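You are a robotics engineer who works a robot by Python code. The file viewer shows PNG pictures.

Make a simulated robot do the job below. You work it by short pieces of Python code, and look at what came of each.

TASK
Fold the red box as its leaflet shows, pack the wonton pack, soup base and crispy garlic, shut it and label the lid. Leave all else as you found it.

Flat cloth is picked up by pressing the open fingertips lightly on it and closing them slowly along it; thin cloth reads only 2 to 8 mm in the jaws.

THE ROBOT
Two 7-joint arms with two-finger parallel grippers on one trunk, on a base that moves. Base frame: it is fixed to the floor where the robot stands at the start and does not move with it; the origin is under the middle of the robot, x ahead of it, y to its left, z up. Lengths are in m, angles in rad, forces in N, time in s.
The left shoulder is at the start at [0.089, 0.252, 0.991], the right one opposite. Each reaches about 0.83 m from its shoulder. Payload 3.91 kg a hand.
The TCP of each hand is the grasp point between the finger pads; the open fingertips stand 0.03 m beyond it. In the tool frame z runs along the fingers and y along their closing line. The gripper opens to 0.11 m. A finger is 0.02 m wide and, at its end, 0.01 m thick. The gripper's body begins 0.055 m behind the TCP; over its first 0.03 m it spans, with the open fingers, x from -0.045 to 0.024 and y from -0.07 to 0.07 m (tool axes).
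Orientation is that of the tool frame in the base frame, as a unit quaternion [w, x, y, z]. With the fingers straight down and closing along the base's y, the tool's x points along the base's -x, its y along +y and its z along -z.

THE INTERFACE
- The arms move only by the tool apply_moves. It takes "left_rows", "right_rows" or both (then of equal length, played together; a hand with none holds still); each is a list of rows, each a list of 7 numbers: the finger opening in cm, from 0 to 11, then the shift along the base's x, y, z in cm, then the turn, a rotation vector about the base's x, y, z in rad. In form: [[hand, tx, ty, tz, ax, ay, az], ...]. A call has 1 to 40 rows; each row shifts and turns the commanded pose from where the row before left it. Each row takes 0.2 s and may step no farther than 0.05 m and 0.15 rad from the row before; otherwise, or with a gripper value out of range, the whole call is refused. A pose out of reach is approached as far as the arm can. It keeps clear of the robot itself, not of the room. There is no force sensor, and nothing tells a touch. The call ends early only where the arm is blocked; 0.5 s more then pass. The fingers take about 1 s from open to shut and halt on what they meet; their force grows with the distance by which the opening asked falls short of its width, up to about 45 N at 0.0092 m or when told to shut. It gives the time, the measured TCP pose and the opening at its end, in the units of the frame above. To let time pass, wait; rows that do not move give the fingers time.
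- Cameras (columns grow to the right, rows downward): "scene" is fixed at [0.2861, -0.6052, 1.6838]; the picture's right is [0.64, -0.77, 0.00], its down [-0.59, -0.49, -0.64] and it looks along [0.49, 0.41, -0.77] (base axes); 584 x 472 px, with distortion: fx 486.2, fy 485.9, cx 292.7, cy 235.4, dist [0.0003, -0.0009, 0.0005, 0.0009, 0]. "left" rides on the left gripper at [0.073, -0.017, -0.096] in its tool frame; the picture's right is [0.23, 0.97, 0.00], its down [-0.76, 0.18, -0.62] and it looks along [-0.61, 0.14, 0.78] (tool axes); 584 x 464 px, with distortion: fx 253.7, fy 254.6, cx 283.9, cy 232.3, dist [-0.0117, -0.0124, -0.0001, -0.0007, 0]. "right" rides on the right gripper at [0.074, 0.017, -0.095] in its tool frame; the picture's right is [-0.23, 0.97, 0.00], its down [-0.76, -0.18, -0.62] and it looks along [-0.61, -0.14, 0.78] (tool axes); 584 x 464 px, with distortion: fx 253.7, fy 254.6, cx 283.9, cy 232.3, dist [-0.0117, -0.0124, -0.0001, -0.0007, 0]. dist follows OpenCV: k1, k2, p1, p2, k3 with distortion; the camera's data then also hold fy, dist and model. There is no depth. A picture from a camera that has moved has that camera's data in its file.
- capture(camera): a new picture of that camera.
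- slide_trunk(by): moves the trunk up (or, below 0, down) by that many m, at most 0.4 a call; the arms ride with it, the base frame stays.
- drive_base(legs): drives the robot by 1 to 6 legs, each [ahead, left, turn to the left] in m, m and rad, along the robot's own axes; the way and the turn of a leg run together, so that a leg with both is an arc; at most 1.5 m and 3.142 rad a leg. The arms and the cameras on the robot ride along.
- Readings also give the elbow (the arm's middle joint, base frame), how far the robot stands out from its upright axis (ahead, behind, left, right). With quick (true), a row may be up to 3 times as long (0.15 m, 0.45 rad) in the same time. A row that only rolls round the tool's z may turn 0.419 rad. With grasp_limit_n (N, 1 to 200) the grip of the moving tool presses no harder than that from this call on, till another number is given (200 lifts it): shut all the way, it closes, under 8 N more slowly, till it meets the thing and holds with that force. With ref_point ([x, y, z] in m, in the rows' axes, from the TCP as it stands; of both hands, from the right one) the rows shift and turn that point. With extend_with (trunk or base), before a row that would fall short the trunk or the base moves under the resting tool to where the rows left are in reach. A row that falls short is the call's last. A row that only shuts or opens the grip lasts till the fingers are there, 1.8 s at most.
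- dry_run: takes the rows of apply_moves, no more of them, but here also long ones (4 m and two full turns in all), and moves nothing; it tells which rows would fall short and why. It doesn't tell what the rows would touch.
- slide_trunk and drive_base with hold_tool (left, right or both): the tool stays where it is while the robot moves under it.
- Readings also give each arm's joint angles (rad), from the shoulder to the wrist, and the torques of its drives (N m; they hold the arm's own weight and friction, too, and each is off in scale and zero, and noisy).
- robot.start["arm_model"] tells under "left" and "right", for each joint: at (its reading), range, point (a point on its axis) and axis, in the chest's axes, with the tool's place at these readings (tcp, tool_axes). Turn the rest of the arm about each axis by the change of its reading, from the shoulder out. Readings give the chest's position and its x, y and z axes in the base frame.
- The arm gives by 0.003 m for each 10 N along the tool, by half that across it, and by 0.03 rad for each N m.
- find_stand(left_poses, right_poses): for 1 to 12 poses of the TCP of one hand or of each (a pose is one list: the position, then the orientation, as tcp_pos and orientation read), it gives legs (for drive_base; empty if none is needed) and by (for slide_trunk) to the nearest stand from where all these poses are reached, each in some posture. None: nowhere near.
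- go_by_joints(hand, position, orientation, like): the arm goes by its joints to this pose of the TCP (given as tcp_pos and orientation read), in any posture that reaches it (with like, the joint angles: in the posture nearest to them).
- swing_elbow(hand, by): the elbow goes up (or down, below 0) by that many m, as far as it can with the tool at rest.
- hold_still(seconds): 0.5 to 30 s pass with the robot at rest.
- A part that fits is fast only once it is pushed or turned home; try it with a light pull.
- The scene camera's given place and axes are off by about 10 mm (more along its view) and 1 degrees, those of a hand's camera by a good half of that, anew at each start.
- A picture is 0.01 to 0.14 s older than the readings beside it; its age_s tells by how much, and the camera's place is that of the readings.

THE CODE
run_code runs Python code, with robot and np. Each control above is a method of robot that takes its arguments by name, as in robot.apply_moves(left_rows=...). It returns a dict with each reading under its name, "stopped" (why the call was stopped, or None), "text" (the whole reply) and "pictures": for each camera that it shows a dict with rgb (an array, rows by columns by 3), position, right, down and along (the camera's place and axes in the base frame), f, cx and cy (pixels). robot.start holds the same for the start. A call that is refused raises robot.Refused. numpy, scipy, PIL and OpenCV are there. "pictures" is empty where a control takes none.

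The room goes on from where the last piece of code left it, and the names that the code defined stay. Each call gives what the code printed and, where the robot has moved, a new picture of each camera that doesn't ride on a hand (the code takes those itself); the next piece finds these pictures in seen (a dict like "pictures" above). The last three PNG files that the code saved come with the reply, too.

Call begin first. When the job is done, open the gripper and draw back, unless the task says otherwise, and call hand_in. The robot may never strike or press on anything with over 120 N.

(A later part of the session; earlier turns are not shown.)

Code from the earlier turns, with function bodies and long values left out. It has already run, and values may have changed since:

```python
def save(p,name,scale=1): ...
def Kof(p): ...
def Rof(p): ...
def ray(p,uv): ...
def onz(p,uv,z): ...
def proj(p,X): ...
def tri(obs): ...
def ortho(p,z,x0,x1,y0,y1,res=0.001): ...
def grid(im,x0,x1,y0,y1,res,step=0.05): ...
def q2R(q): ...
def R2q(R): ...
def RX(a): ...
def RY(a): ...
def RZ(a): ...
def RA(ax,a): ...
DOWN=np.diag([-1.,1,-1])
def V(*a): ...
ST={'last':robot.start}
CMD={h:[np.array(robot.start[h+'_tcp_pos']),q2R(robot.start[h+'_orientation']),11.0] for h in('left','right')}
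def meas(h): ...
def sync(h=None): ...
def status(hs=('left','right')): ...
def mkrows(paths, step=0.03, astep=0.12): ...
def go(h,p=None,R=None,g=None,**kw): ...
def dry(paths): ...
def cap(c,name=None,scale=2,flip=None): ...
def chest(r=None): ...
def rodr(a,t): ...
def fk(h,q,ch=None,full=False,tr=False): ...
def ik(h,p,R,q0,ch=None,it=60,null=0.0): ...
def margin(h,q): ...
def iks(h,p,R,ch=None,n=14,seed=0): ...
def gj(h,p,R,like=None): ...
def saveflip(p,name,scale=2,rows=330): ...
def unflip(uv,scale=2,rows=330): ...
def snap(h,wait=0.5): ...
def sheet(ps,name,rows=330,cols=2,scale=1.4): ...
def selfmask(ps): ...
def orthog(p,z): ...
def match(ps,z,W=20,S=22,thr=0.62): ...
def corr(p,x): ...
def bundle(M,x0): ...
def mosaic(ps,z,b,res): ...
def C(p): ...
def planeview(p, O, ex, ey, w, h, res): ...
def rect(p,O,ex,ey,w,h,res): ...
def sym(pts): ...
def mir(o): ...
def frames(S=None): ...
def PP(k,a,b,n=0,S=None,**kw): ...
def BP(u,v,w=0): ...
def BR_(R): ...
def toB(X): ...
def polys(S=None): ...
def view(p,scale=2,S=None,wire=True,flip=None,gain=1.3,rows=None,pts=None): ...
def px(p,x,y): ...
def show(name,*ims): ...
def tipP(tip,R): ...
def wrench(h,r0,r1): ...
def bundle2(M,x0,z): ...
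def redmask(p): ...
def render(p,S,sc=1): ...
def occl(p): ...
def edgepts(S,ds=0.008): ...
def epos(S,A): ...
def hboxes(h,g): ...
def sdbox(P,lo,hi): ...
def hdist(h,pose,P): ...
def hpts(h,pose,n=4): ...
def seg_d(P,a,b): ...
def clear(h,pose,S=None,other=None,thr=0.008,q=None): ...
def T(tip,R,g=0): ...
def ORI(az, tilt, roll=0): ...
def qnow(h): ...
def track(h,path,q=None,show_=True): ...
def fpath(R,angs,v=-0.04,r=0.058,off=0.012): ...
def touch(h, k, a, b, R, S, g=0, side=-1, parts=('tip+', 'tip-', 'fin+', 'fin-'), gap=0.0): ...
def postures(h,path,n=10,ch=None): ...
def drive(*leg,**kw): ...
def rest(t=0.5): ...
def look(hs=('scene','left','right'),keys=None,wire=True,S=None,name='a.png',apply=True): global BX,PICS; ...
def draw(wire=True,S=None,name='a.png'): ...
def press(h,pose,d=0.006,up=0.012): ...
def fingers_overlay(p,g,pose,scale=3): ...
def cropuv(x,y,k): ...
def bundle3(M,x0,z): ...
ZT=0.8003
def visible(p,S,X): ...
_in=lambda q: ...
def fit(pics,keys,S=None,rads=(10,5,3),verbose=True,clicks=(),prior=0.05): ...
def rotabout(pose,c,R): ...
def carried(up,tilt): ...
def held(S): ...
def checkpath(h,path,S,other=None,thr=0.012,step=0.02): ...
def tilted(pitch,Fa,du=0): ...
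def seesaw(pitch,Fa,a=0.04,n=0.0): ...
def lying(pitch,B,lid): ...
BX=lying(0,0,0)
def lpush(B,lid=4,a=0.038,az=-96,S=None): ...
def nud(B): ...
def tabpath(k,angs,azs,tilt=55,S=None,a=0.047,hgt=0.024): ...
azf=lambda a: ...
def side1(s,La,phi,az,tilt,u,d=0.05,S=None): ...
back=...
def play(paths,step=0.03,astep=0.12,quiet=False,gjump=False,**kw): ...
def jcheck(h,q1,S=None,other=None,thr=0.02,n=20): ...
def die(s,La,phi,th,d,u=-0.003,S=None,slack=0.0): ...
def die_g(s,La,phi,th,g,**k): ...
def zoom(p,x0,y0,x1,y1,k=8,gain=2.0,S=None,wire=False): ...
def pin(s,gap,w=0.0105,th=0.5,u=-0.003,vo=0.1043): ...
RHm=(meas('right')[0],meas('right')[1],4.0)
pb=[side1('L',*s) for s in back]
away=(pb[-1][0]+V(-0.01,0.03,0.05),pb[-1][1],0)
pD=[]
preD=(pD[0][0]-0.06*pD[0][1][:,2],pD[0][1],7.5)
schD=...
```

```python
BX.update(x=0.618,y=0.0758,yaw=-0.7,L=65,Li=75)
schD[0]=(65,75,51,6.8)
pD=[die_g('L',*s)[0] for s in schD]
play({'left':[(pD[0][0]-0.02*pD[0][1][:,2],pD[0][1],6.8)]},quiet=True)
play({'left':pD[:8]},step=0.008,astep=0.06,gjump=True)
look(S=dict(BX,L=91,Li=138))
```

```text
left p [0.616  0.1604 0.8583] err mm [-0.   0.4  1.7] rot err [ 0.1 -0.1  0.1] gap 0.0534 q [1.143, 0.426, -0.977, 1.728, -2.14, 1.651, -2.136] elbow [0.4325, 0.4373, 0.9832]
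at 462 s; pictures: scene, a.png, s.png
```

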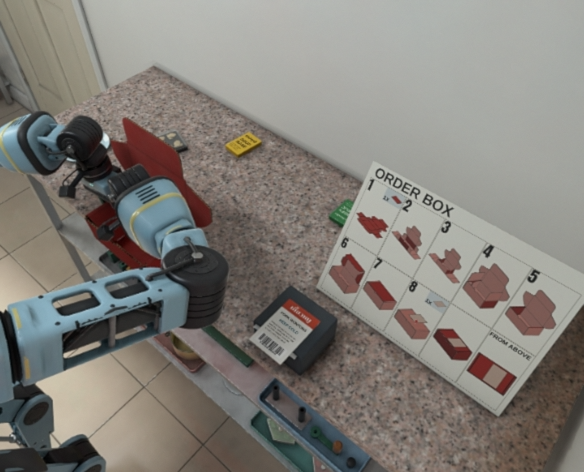

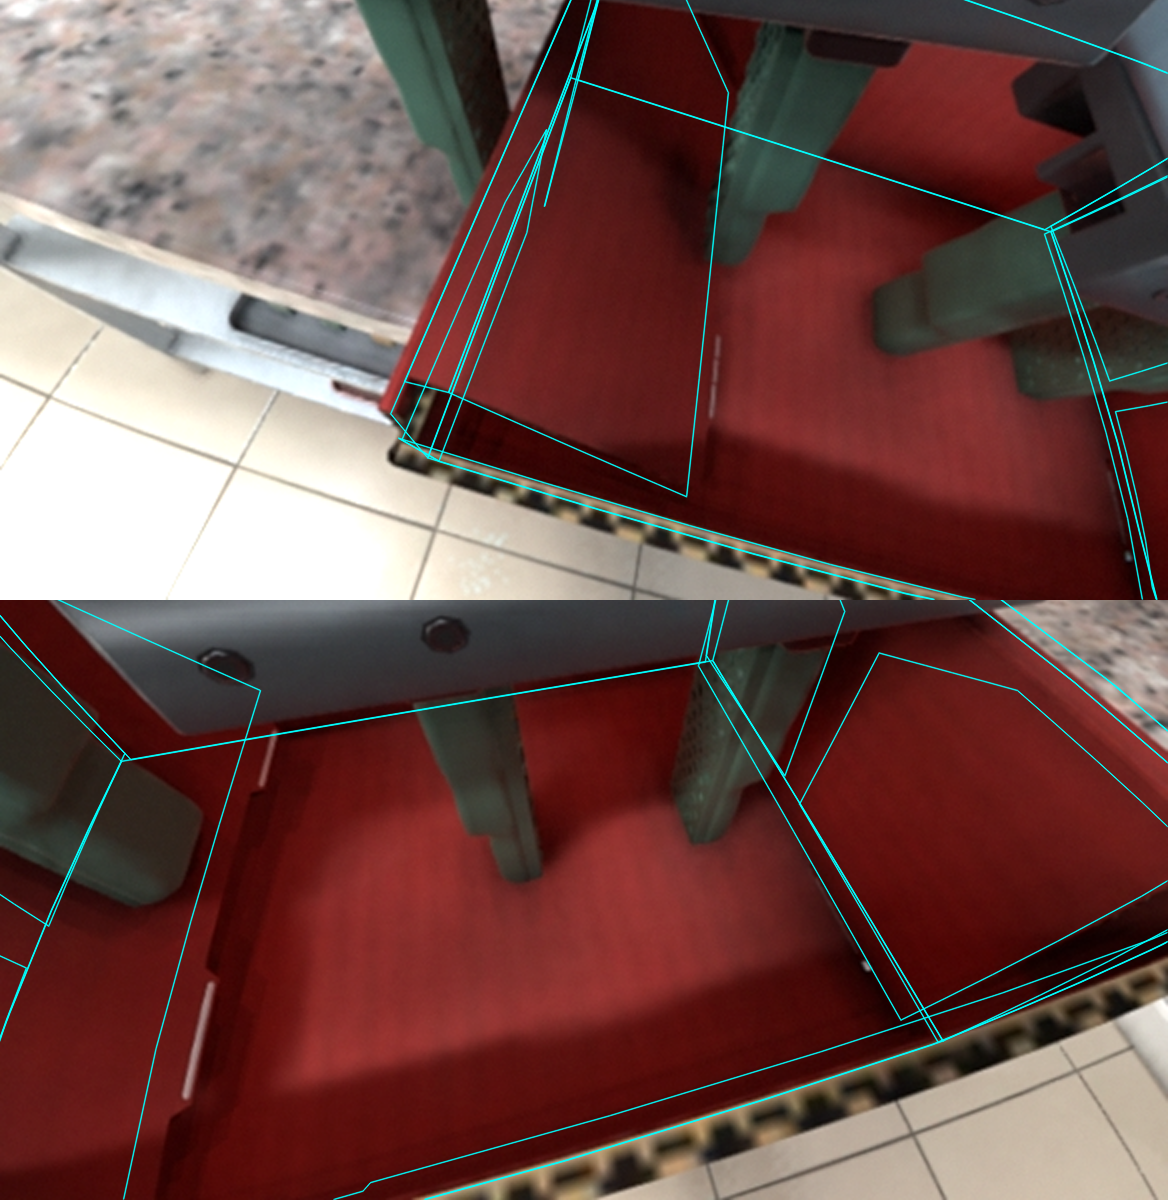

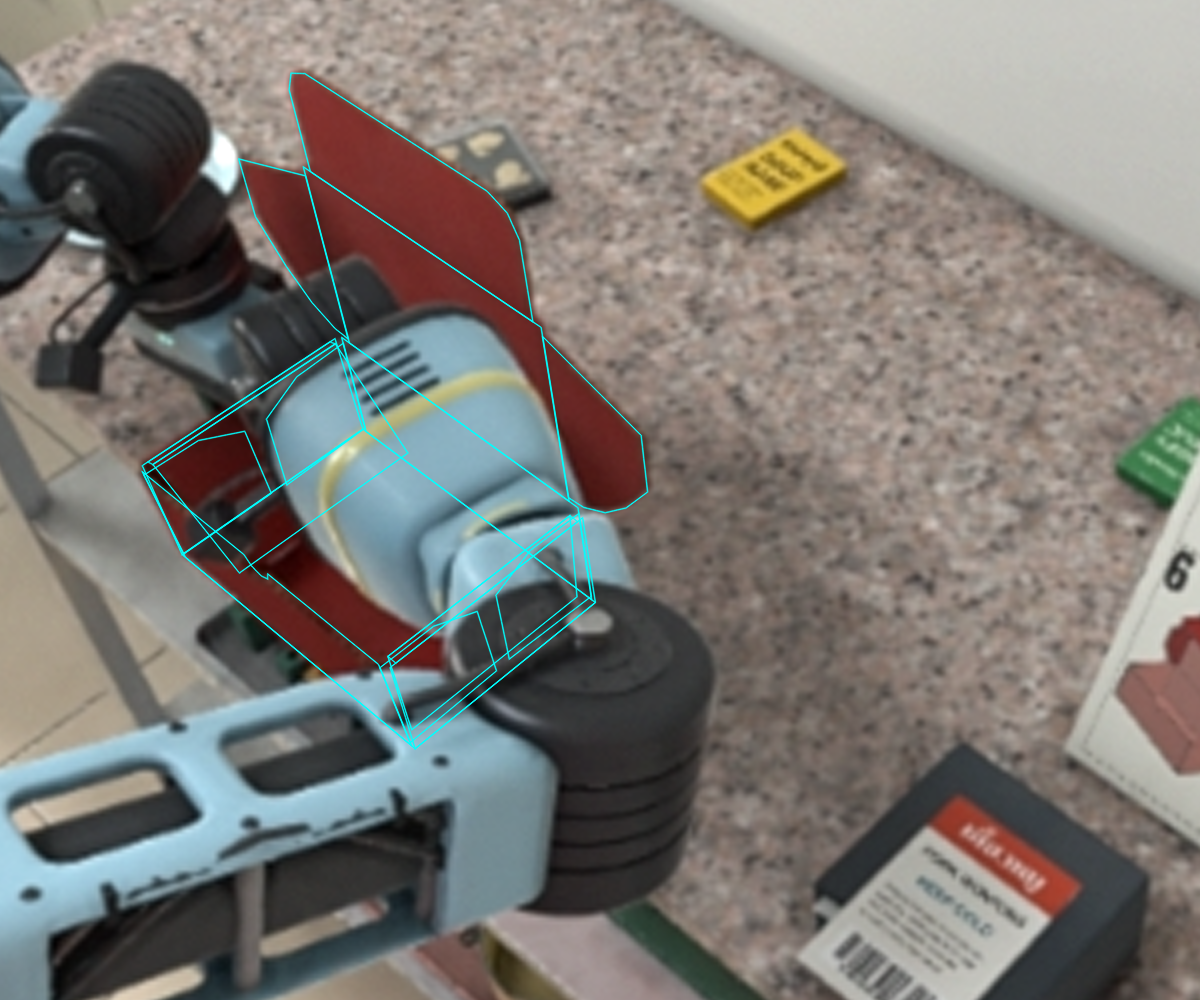

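```python
play({'left':pD[8:]},step=0.008,astep=0.06,gjump=True)
P=pin('L',0.033,w=0.0115); play({'left':[(P[0],P[1],3.3)]},step=0.005,gjump=True)
gap=0.031
for i in range(8):
    P=pin('L',max(gap-0.004,0.008),w=0.0115,vo=0.1038); g=max(0,gap*100-1.1)
    play({'left':[(P[0],P[1],g)]},gjump=True,quiet=True); r=rest(0.6); new=r['left_finger_gap']
    print(i,round(g,2),new,np.round((meas('left')[0]-CMD['left'][0])*1000,1))
    if new>gap-0.001 and i>0: break
    gap=new
    if gap<0.0095: break
look(S=dict(BX,L=90,Li=178),wire=False)
```

```text
left p [0.6157 0.1628 0.8492] err mm [-0.4  0.7  1.6] rot err [-0.1 -0.   0. ] gap 0.0386 q [1.183, 0.377, -1.049, 1.688, -2.218, 1.747, -2.103] elbow [0.4436, 0.4242, 0.9869]
left p [0.6169 0.1651 0.8435] err mm [0.8 1.2 1.6] rot err [-0.2 -0.3 -0.1] gap 0.0325 q [1.192, 0.367, -1.075, 1.667, -2.239, 1.763, -2.098] elbow [0.4462, 0.4198, 0.9913]
0 2.0 0.0236 [1.  2.9 2.8]
1 1.26 0.017 [-0.3  0.2  2.9]
2 0.6 0.009 [1.6 2.1 3.6]
at 468 s; pictures: scene, a.png, s.png
```

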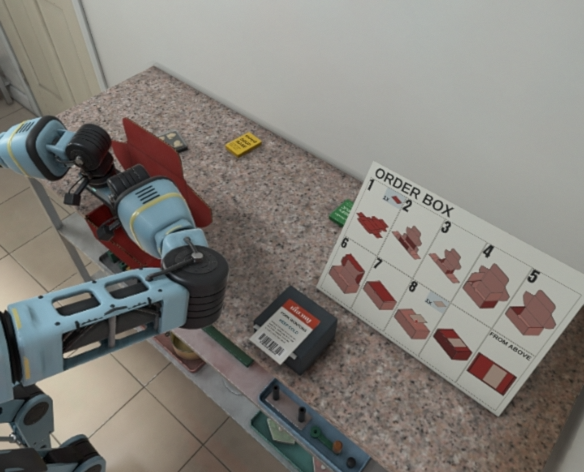

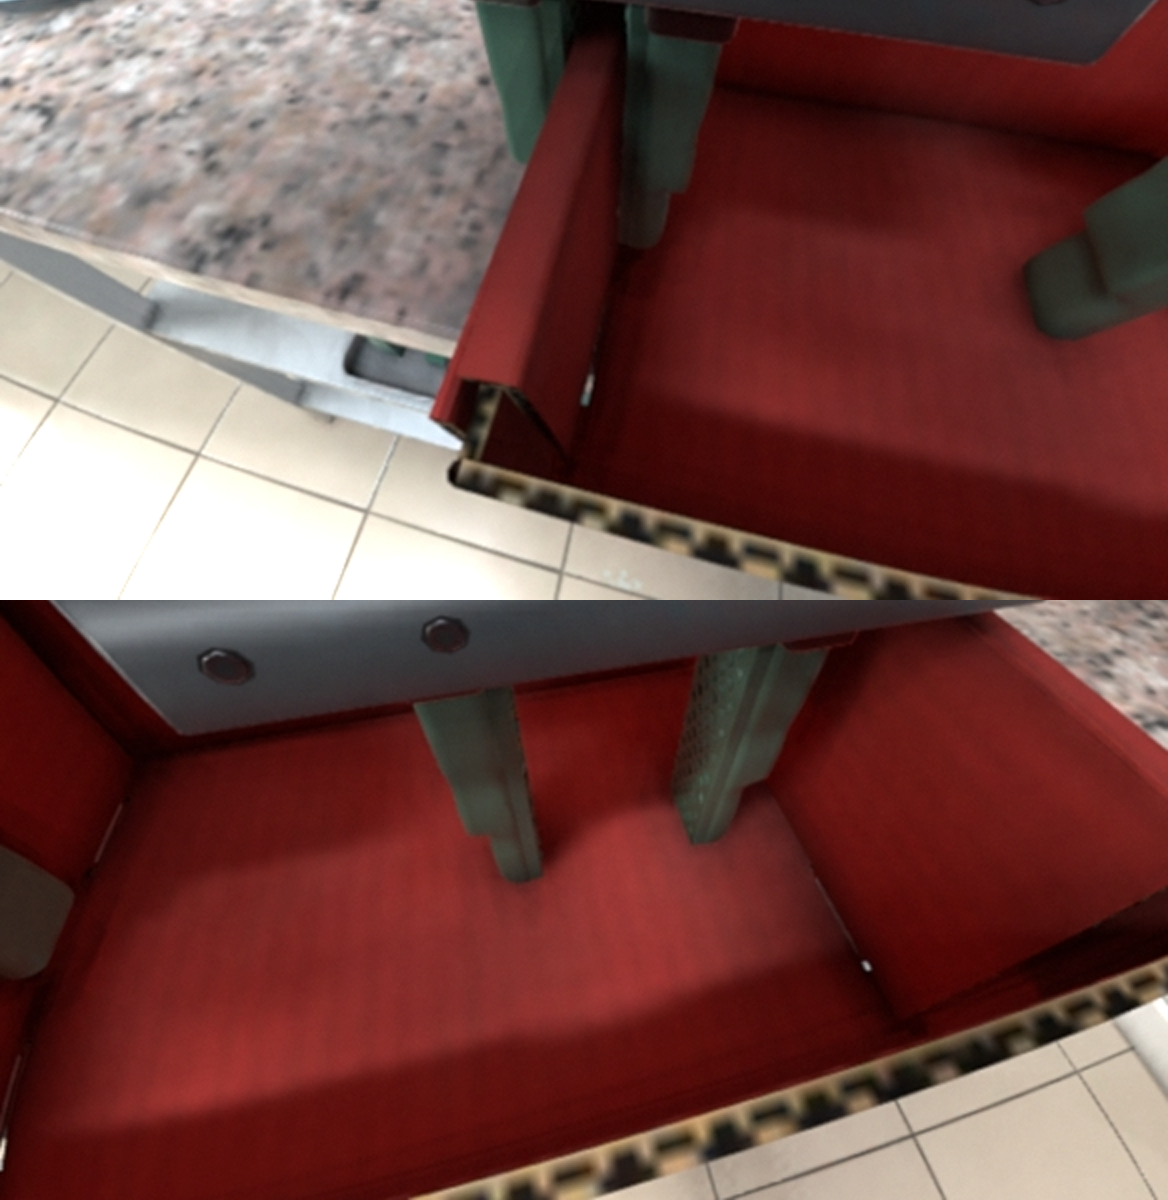

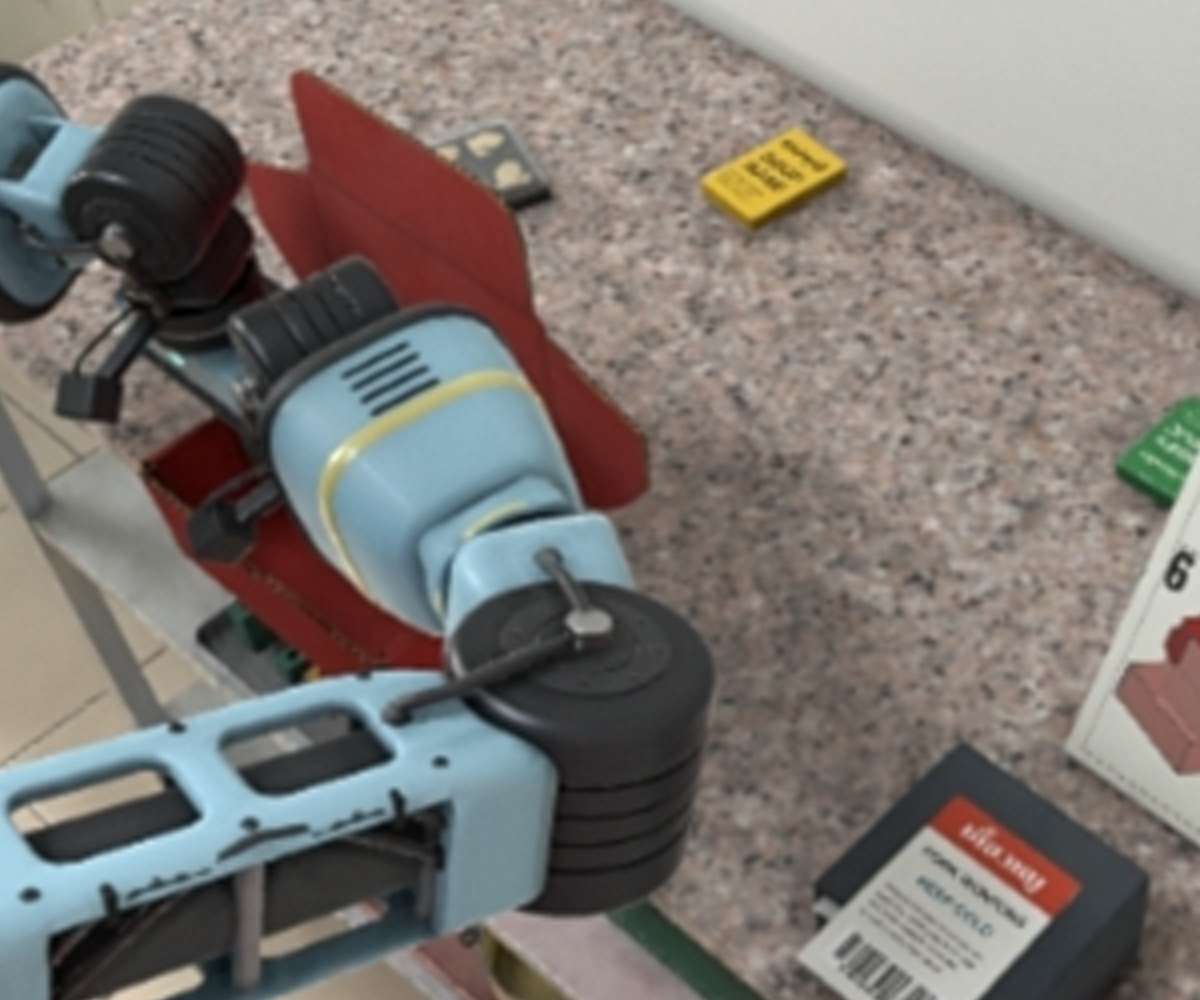

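```python
P=pin('L',0.008,w=0.0115,vo=0.104); play({'left':[(P[0],P[1],0)]},gjump=True,quiet=True); r=rest(0.8); print(r['left_finger_gap'])
go('left',g=2.0); rest(0.5); go('left',g=4.0)
BX.update(L=89,Li=178,FL=90,BL=90)
look(wire=False)
pl=PICS['left']; pr=PICS['right']; show('c.png',zoom(pl,380,60,820,520,k=5,gain=2.5))
```

```text
0.0087
left p [0.6171 0.1765 0.8426] err mm [0.9 0.4 0.8] rot err [ 0.2 -0.1 -0.2] gap 0.0199 q [1.19, 0.396, -1.072, 1.684, -2.231, 1.761, -2.108] elbow [0.4427, 0.4328, 0.9897]
left p [0.6169 0.176  0.8422] err mm [ 0.7 -0.1  0.4] rot err [ 0.2 -0.3 -0.2] gap 0.0399 q [1.189, 0.398, -1.072, 1.684, -2.231, 1.759, -2.108] elbow [0.4427, 0.4328, 0.9897]
at 472 s; pictures: scene, a.png, s.png, c.png
```

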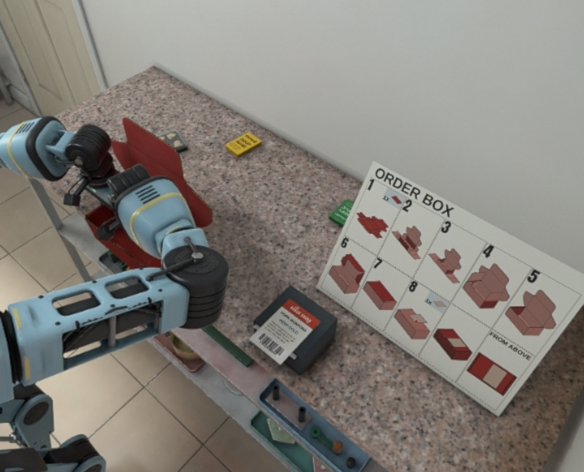

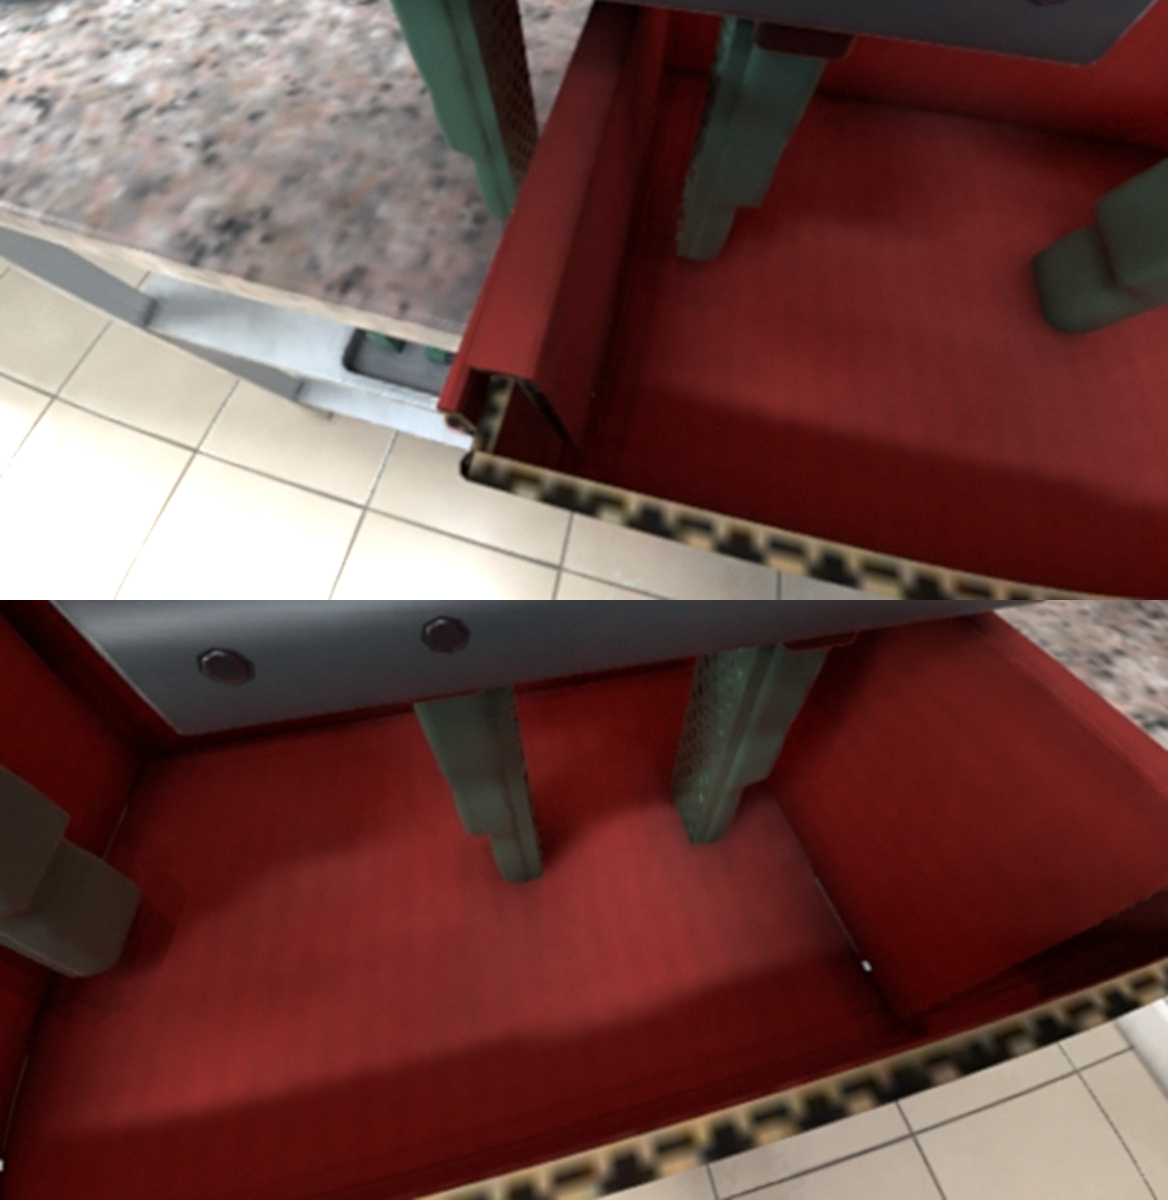

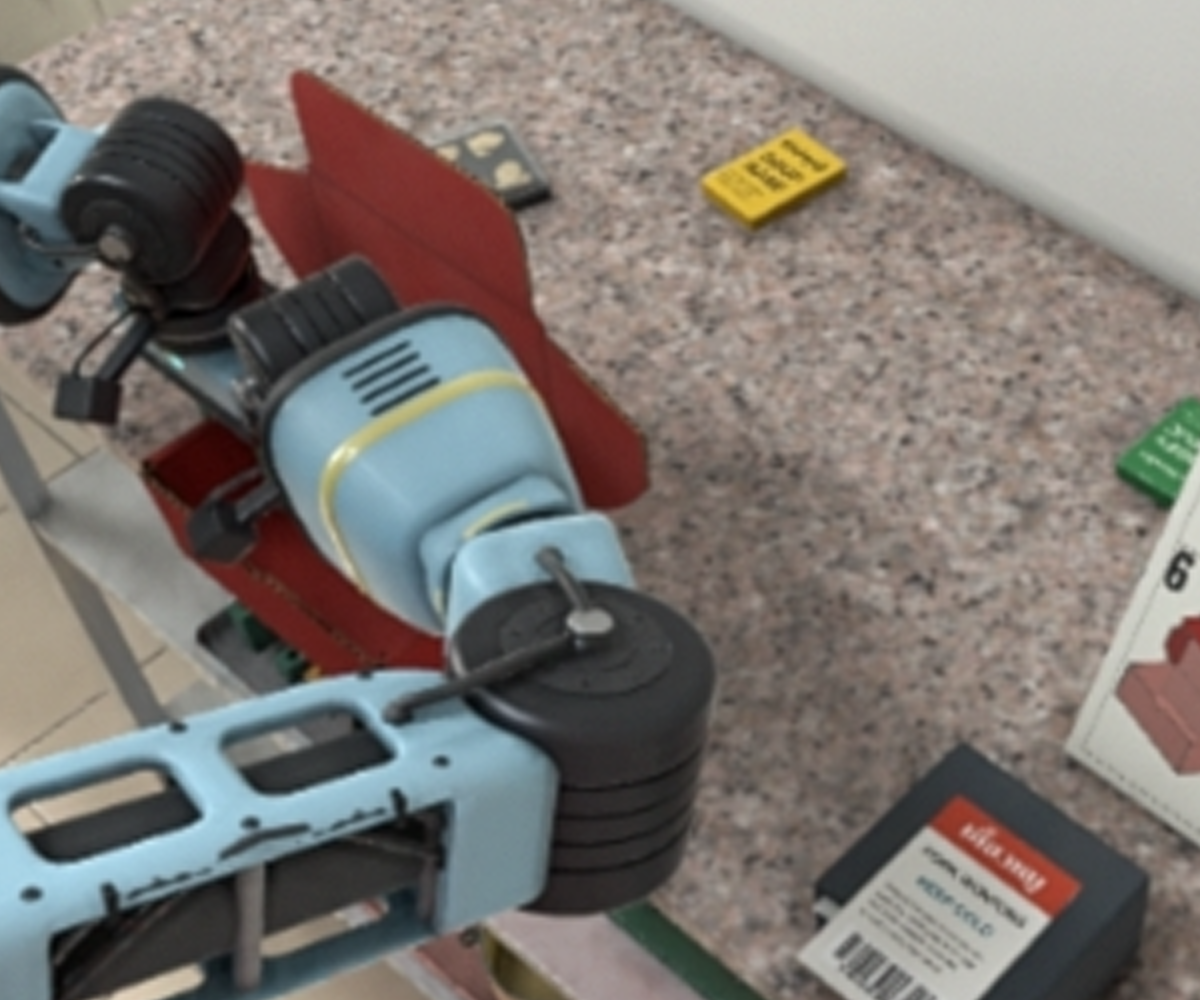

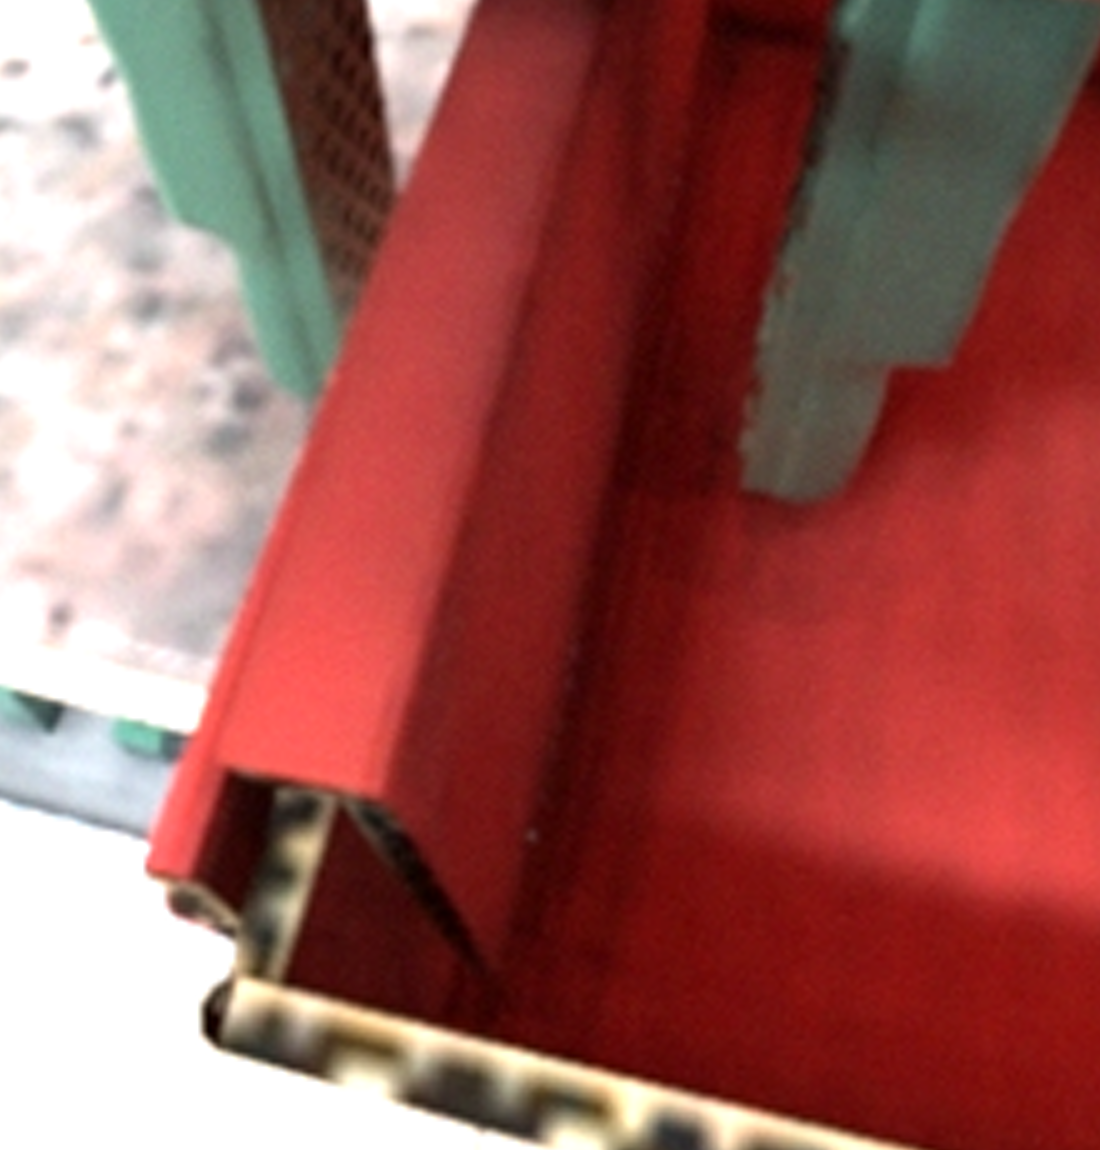

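```python
play({'right':[(CMD['right'][0]+V(0,0,0.012),None,None),(CMD['right'][0]+V(-0.012,0,0.125),None,None),(CMD['right'][0]+V(-0.02,-0.06,0.16),None,None)]})
play({'left':[(None,None,0.6)]},gjump=True,quiet=True); r=rest(0.8); print(r['left_finger_gap'])
go('left',CMD['left'][0]+V(0.05,0,0.0008),step=0.008)
go('left',g=3.5,quiet=True); rest(0.5)
BX['x']+=0.05
play({'left':[(CMD['left'][0]+V(0,0,0.10),None,None),(CMD['left'][0]+V(-0.05,0.0,0.14),None,None)]})
look(keys=['x','y','yaw','F','B','lid','L','R'])
```

```text
right p [ 0.5968 -0.0316  0.9847] err mm [0.6 1.2 1.1] rot err [ 0.2 -0.   0. ] gap 0.0394 q [1.78, 0.548, -1.457, 1.937, -1.744, 1.634, -1.747] elbow [0.4945, -0.3264, 1.1541]
0.0088
left p [0.6656 0.1773 0.843 ] err mm [-0.6  1.2  0.4] rot err [ 0.2 -0.  -0.2] gap 0.0088 q [1.26, 0.33, -1.059, 1.475, -2.224, 1.719, -2.229] elbow [0.4626, 0.4099, 1.0057]
left p [0.6165 0.1767 0.984 ] err mm [0.3 0.6 1.4] rot err [ 0.2 -0.1 -0.2] gap 0.035 q [1.653, 0.496, -1.286, 1.817, -1.772, 1.766, -1.888] elbow [0.4958, 0.4597, 1.1195]
n 425 med px 0.41 x=0.6678 y=0.0782 yaw=-0.7(0.1) F=86.7(0.2) B=87.5(0.5) lid=0.6(0.7) L=89.3(0.4) R=87.6(0.3)
at 481 s; pictures: scene, a.png, s.png
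```

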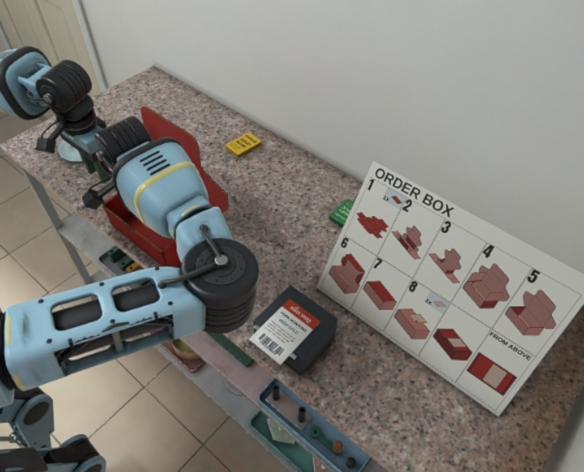

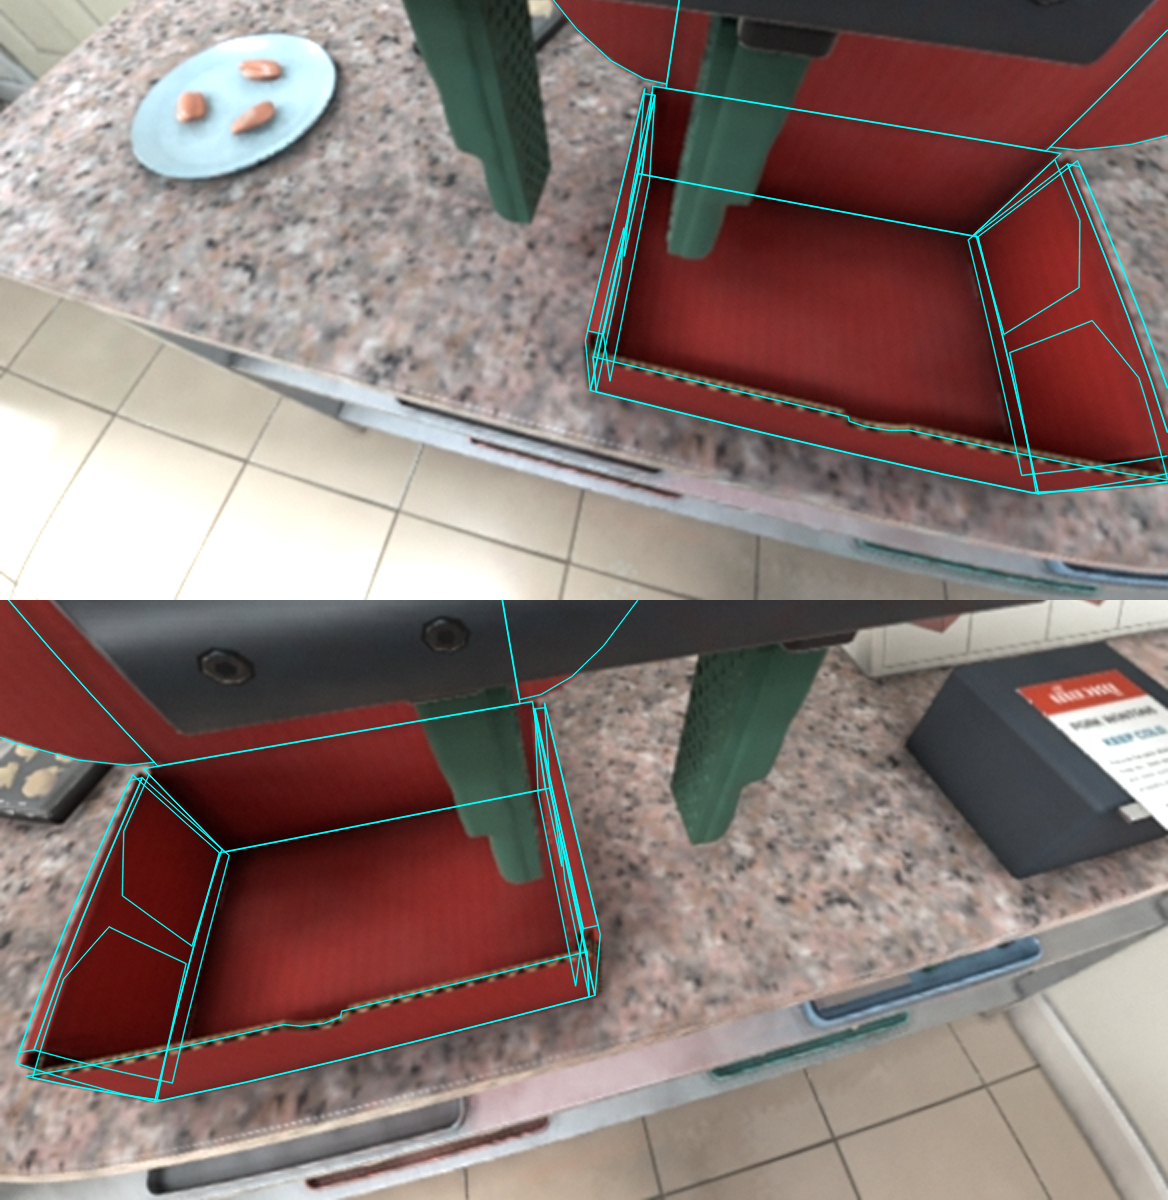

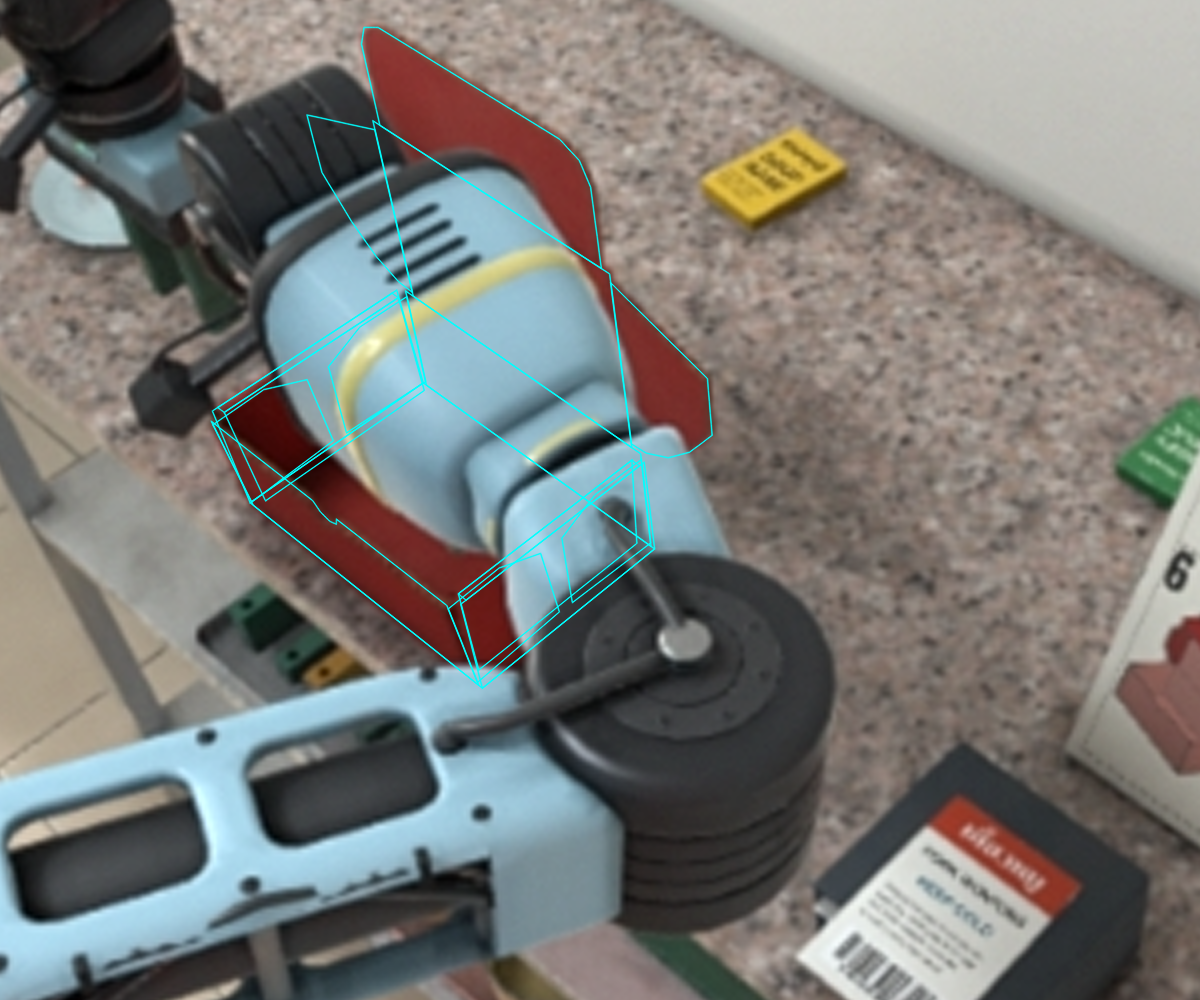

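```python
pv=[(V(0.63,0.36,1.0),DOWN,10.5),(V(0.80,0.37,0.95),RZ(-20)@DOWN,10.5)]
checkpath('left',pv,BX,CMD['right'],thr=0.025); track('left',pv)
pr_=[(V(0.53,-0.12,1.0),DOWN,4.0)]
checkpath('right',pr_,BX,CMD['left'],thr=0.025)
play({'right':pr_}); play({'left':pv})
look(wire=False); PW1=dict(PICS)
```

```text
left 19 steps; nearest: {}
left track: min margin 0.02 err 0.0360 [ 1.87  0.5  -1.63  0.88 -1.56  1.47 -2.98]
right 6 steps; nearest: {}
right p [ 0.5285 -0.1185  1.0004] err mm [-1.5  1.5  0.4] rot err [0.1 0.2 0. ] gap 0.0394 q [1.77, 0.86, -1.401, 2.227, -1.62, 1.672, -1.789] elbow [0.4334, -0.4119, 1.1599]
STOPPED None ['left hand out of reach, approached as far as the arm can: row 13 (row 13: joint 7 at its end (1 is at the shoulder); short by 0.015 m and 0.035 rad)']
left p [0.7841 0.37   0.955 ] err mm [-15.9   0.    5. ] rot err [ 0.1 -0.   1.7] gap 0.1054 q [1.772, 0.557, -1.415, 1.014, -1.723, 1.564, -3.011] elbow [0.4952, 0.4736, 1.154]
at 486 s; pictures: scene, a.png, s.png
```

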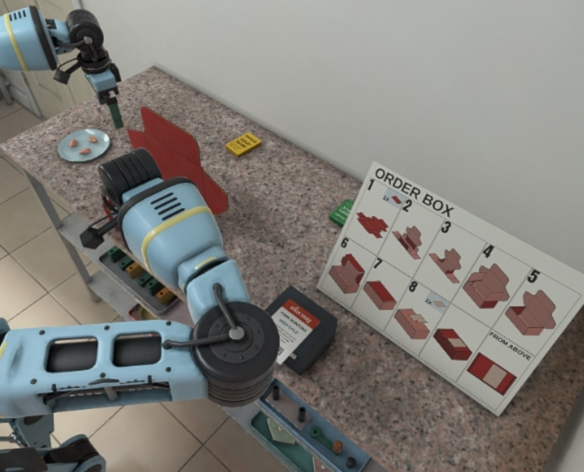

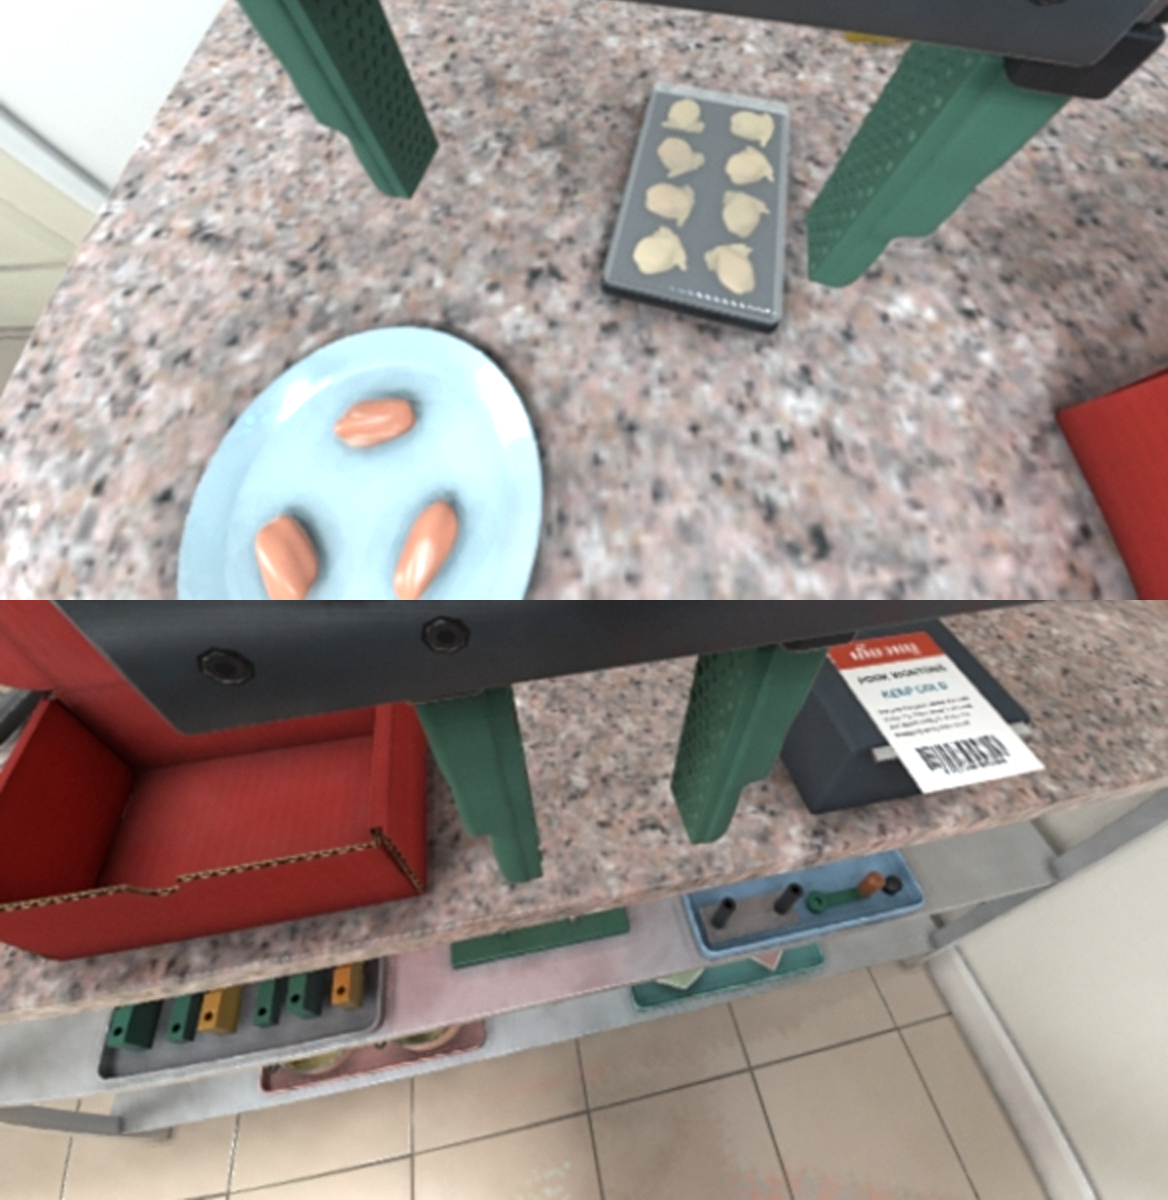

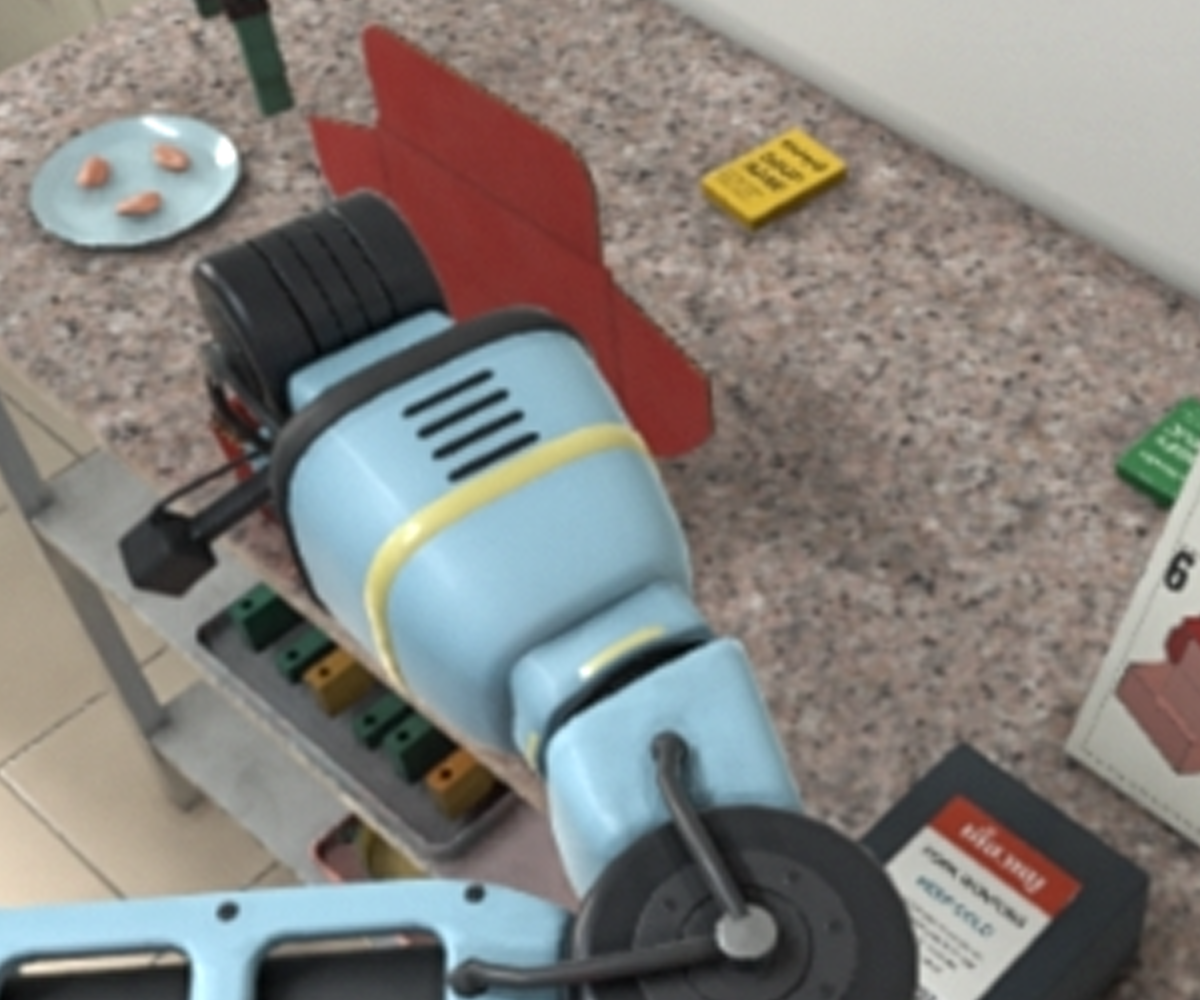

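```python
pl=PW1['left']
show('b.png',zoom(pl,570,60,820,360,k=8,gain=1.2))
print(ST['last']['stands out'],ST['last']['robot x, y, heading'],ST['last']['trunk travel left (down, up)'],ST['last']['chest position'])
```

```text
[0.681, 0.28, 0.473, 0.552] [0.1564, 0.0725, -0.004] [-0.451, 0.063] [0.1802, 0.0737, 1.2003]
at 486 s; pictures: b.png
```

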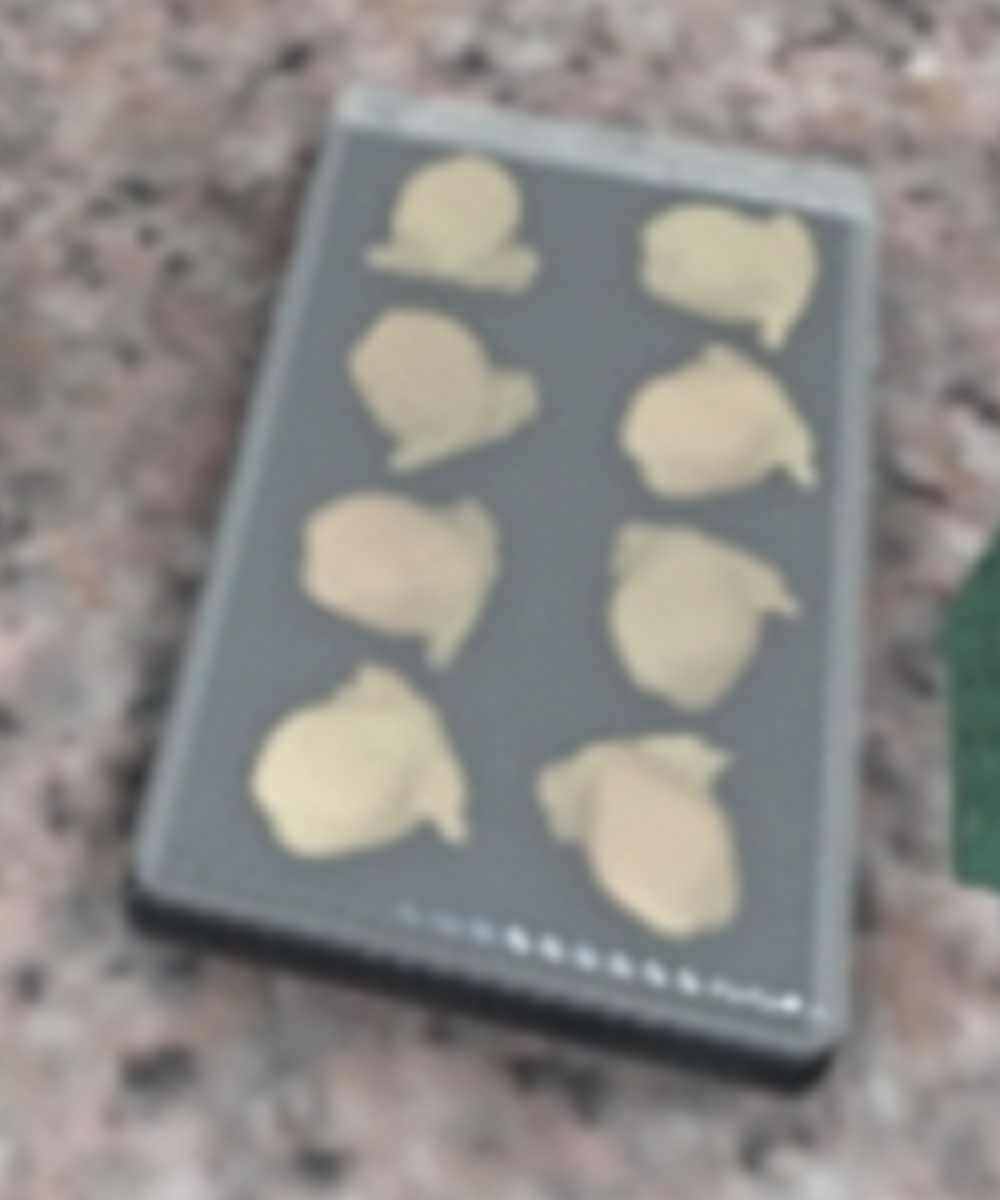

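```python
def zp(p,x0,y0,k,x,y):
    view(p,2,BX,False); f=k/2; return px(p,x0+(x+.5)/f-.5,y0+(y+.5)/f-.5)
Z=lambda x,y: zp(pl,570,60,8,x,y)
a=onz(pl,Z(122,925),ZT); b=onz(pl,Z(832,1103),ZT); print('near bottom',a,b,np.linalg.norm(a-b),np.degrees(np.arctan2((a-b)[1],(a-b)[0]))-90)
for h in (0.010,0.014,0.02,0.026,0.032):
    c=[onz(pl,Z(*xy),ZT+h) for xy in ((127,888),(845,1063),(882,170),(343,80),(330,122),(878,222))]
    print(h,[np.round(x[:2],4) for x in c],'w',round(np.linalg.norm(c[0]-c[1]),4),round(np.linalg.norm(c[2]-c[3]),4),round(np.linalg.norm(c[4]-c[5]),4))
```

```text
near bottom [0.8117 0.371  0.8003] [0.7823 0.2907 0.8003] 0.0855349113207949 -20.142426913995095
0.01 [array([0.8122, 0.3702]), array([0.7837, 0.2915]), array([0.9153, 0.2428]), array([0.9431, 0.3224]), array([0.9341, 0.326 ]), array([0.9051, 0.2469])] w 0.0838 0.0844 0.0843
0.014 [array([0.8106, 0.3704]), array([0.7825, 0.2929]), array([0.9119, 0.2451]), array([0.9392, 0.3234]), array([0.9304, 0.3269]), array([0.9018, 0.2491])] w 0.0824 0.0829 0.0829
0.02 [array([0.8081, 0.3706]), array([0.7808, 0.2952]), array([0.9068, 0.2486]), array([0.9333, 0.3249]), array([0.9247, 0.3283]), array([0.897 , 0.2525])] w 0.0802 0.0808 0.0807
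0.026 [array([0.8056, 0.3708]), array([0.779 , 0.2974]), array([0.9016, 0.2521]), array([0.9275, 0.3263]), array([0.9191, 0.3296]), array([0.8921, 0.2559])] w 0.0781 0.0786 0.0785
0.032 [array([0.8031, 0.371 ]), array([0.7773, 0.2997]), array([0.8965, 0.2556]), array([0.9216, 0.3277]), array([0.9135, 0.331 ]), array([0.8872, 0.2593])] w 0.0759 0.0764 0.0763
at 486 s; pictures: none, as the robot has not moved
```

```python
WP=V(0.8588,0.3087,ZT); WY=-20.1
play({'right':[(V(0.47,-0.24,1.0),DOWN,4.0)],'left':[(V(0.66,0.32,1.0),DOWN,10.5)]})
r=drive(0.14,0.06,0.0); print(r['stands out'])
pv=[(V(0.835,0.33,0.93),RZ(WY)@DOWN,10.5)]
checkpath('left',pv,BX,CMD['right'],thr=0.025); track('left',pv); status()
```

```text
right p [ 0.47   -0.2386  0.9987] err mm [ 0.   1.4 -1.3] rot err [0.  0.2 0. ] gap 0.0394 q [1.712, 1.342, -1.365, 2.429, -1.597, 1.609, -2.061] elbow [0.2986, -0.4932, 1.1811]
left p [0.6604 0.3212 1.0002] err mm [0.4 1.2 0.2] rot err [-0.2  0.2  0.2] gap 0.1054 q [1.787, 0.806, -1.398, 1.726, -1.649, 1.656, -2.229] elbow [0.449, 0.5451, 1.1654]
None [0.2941, 0.1335, -0.007] [0.3191, 0.1327, 1.2029]
[0.56, 0.28, 0.544, 0.637]
left 5 steps; nearest: {}
left track: min margin 0.42 err 0.0000 [ 1.81  0.62 -1.62  1.52 -1.66  1.45 -2.58]
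left p [0.801  0.3799 1.0016] err mm [0. 0. 0.] rot err [0. 0. 0.] gap 0.1054 q [1.787, 0.805, -1.398, 1.724, -1.648, 1.658, -2.227] elbow [0.5918, 0.6044, 1.1687]
right p [ 0.6096 -0.1795  0.999 ] err mm [0. 0. 0.] rot err [0. 0. 0.] gap 0.0394 q [1.712, 1.342, -1.365, 2.429, -1.597, 1.609, -2.061] elbow [0.4406, -0.4343, 1.1783]
at 490 s; pictures: scene
```

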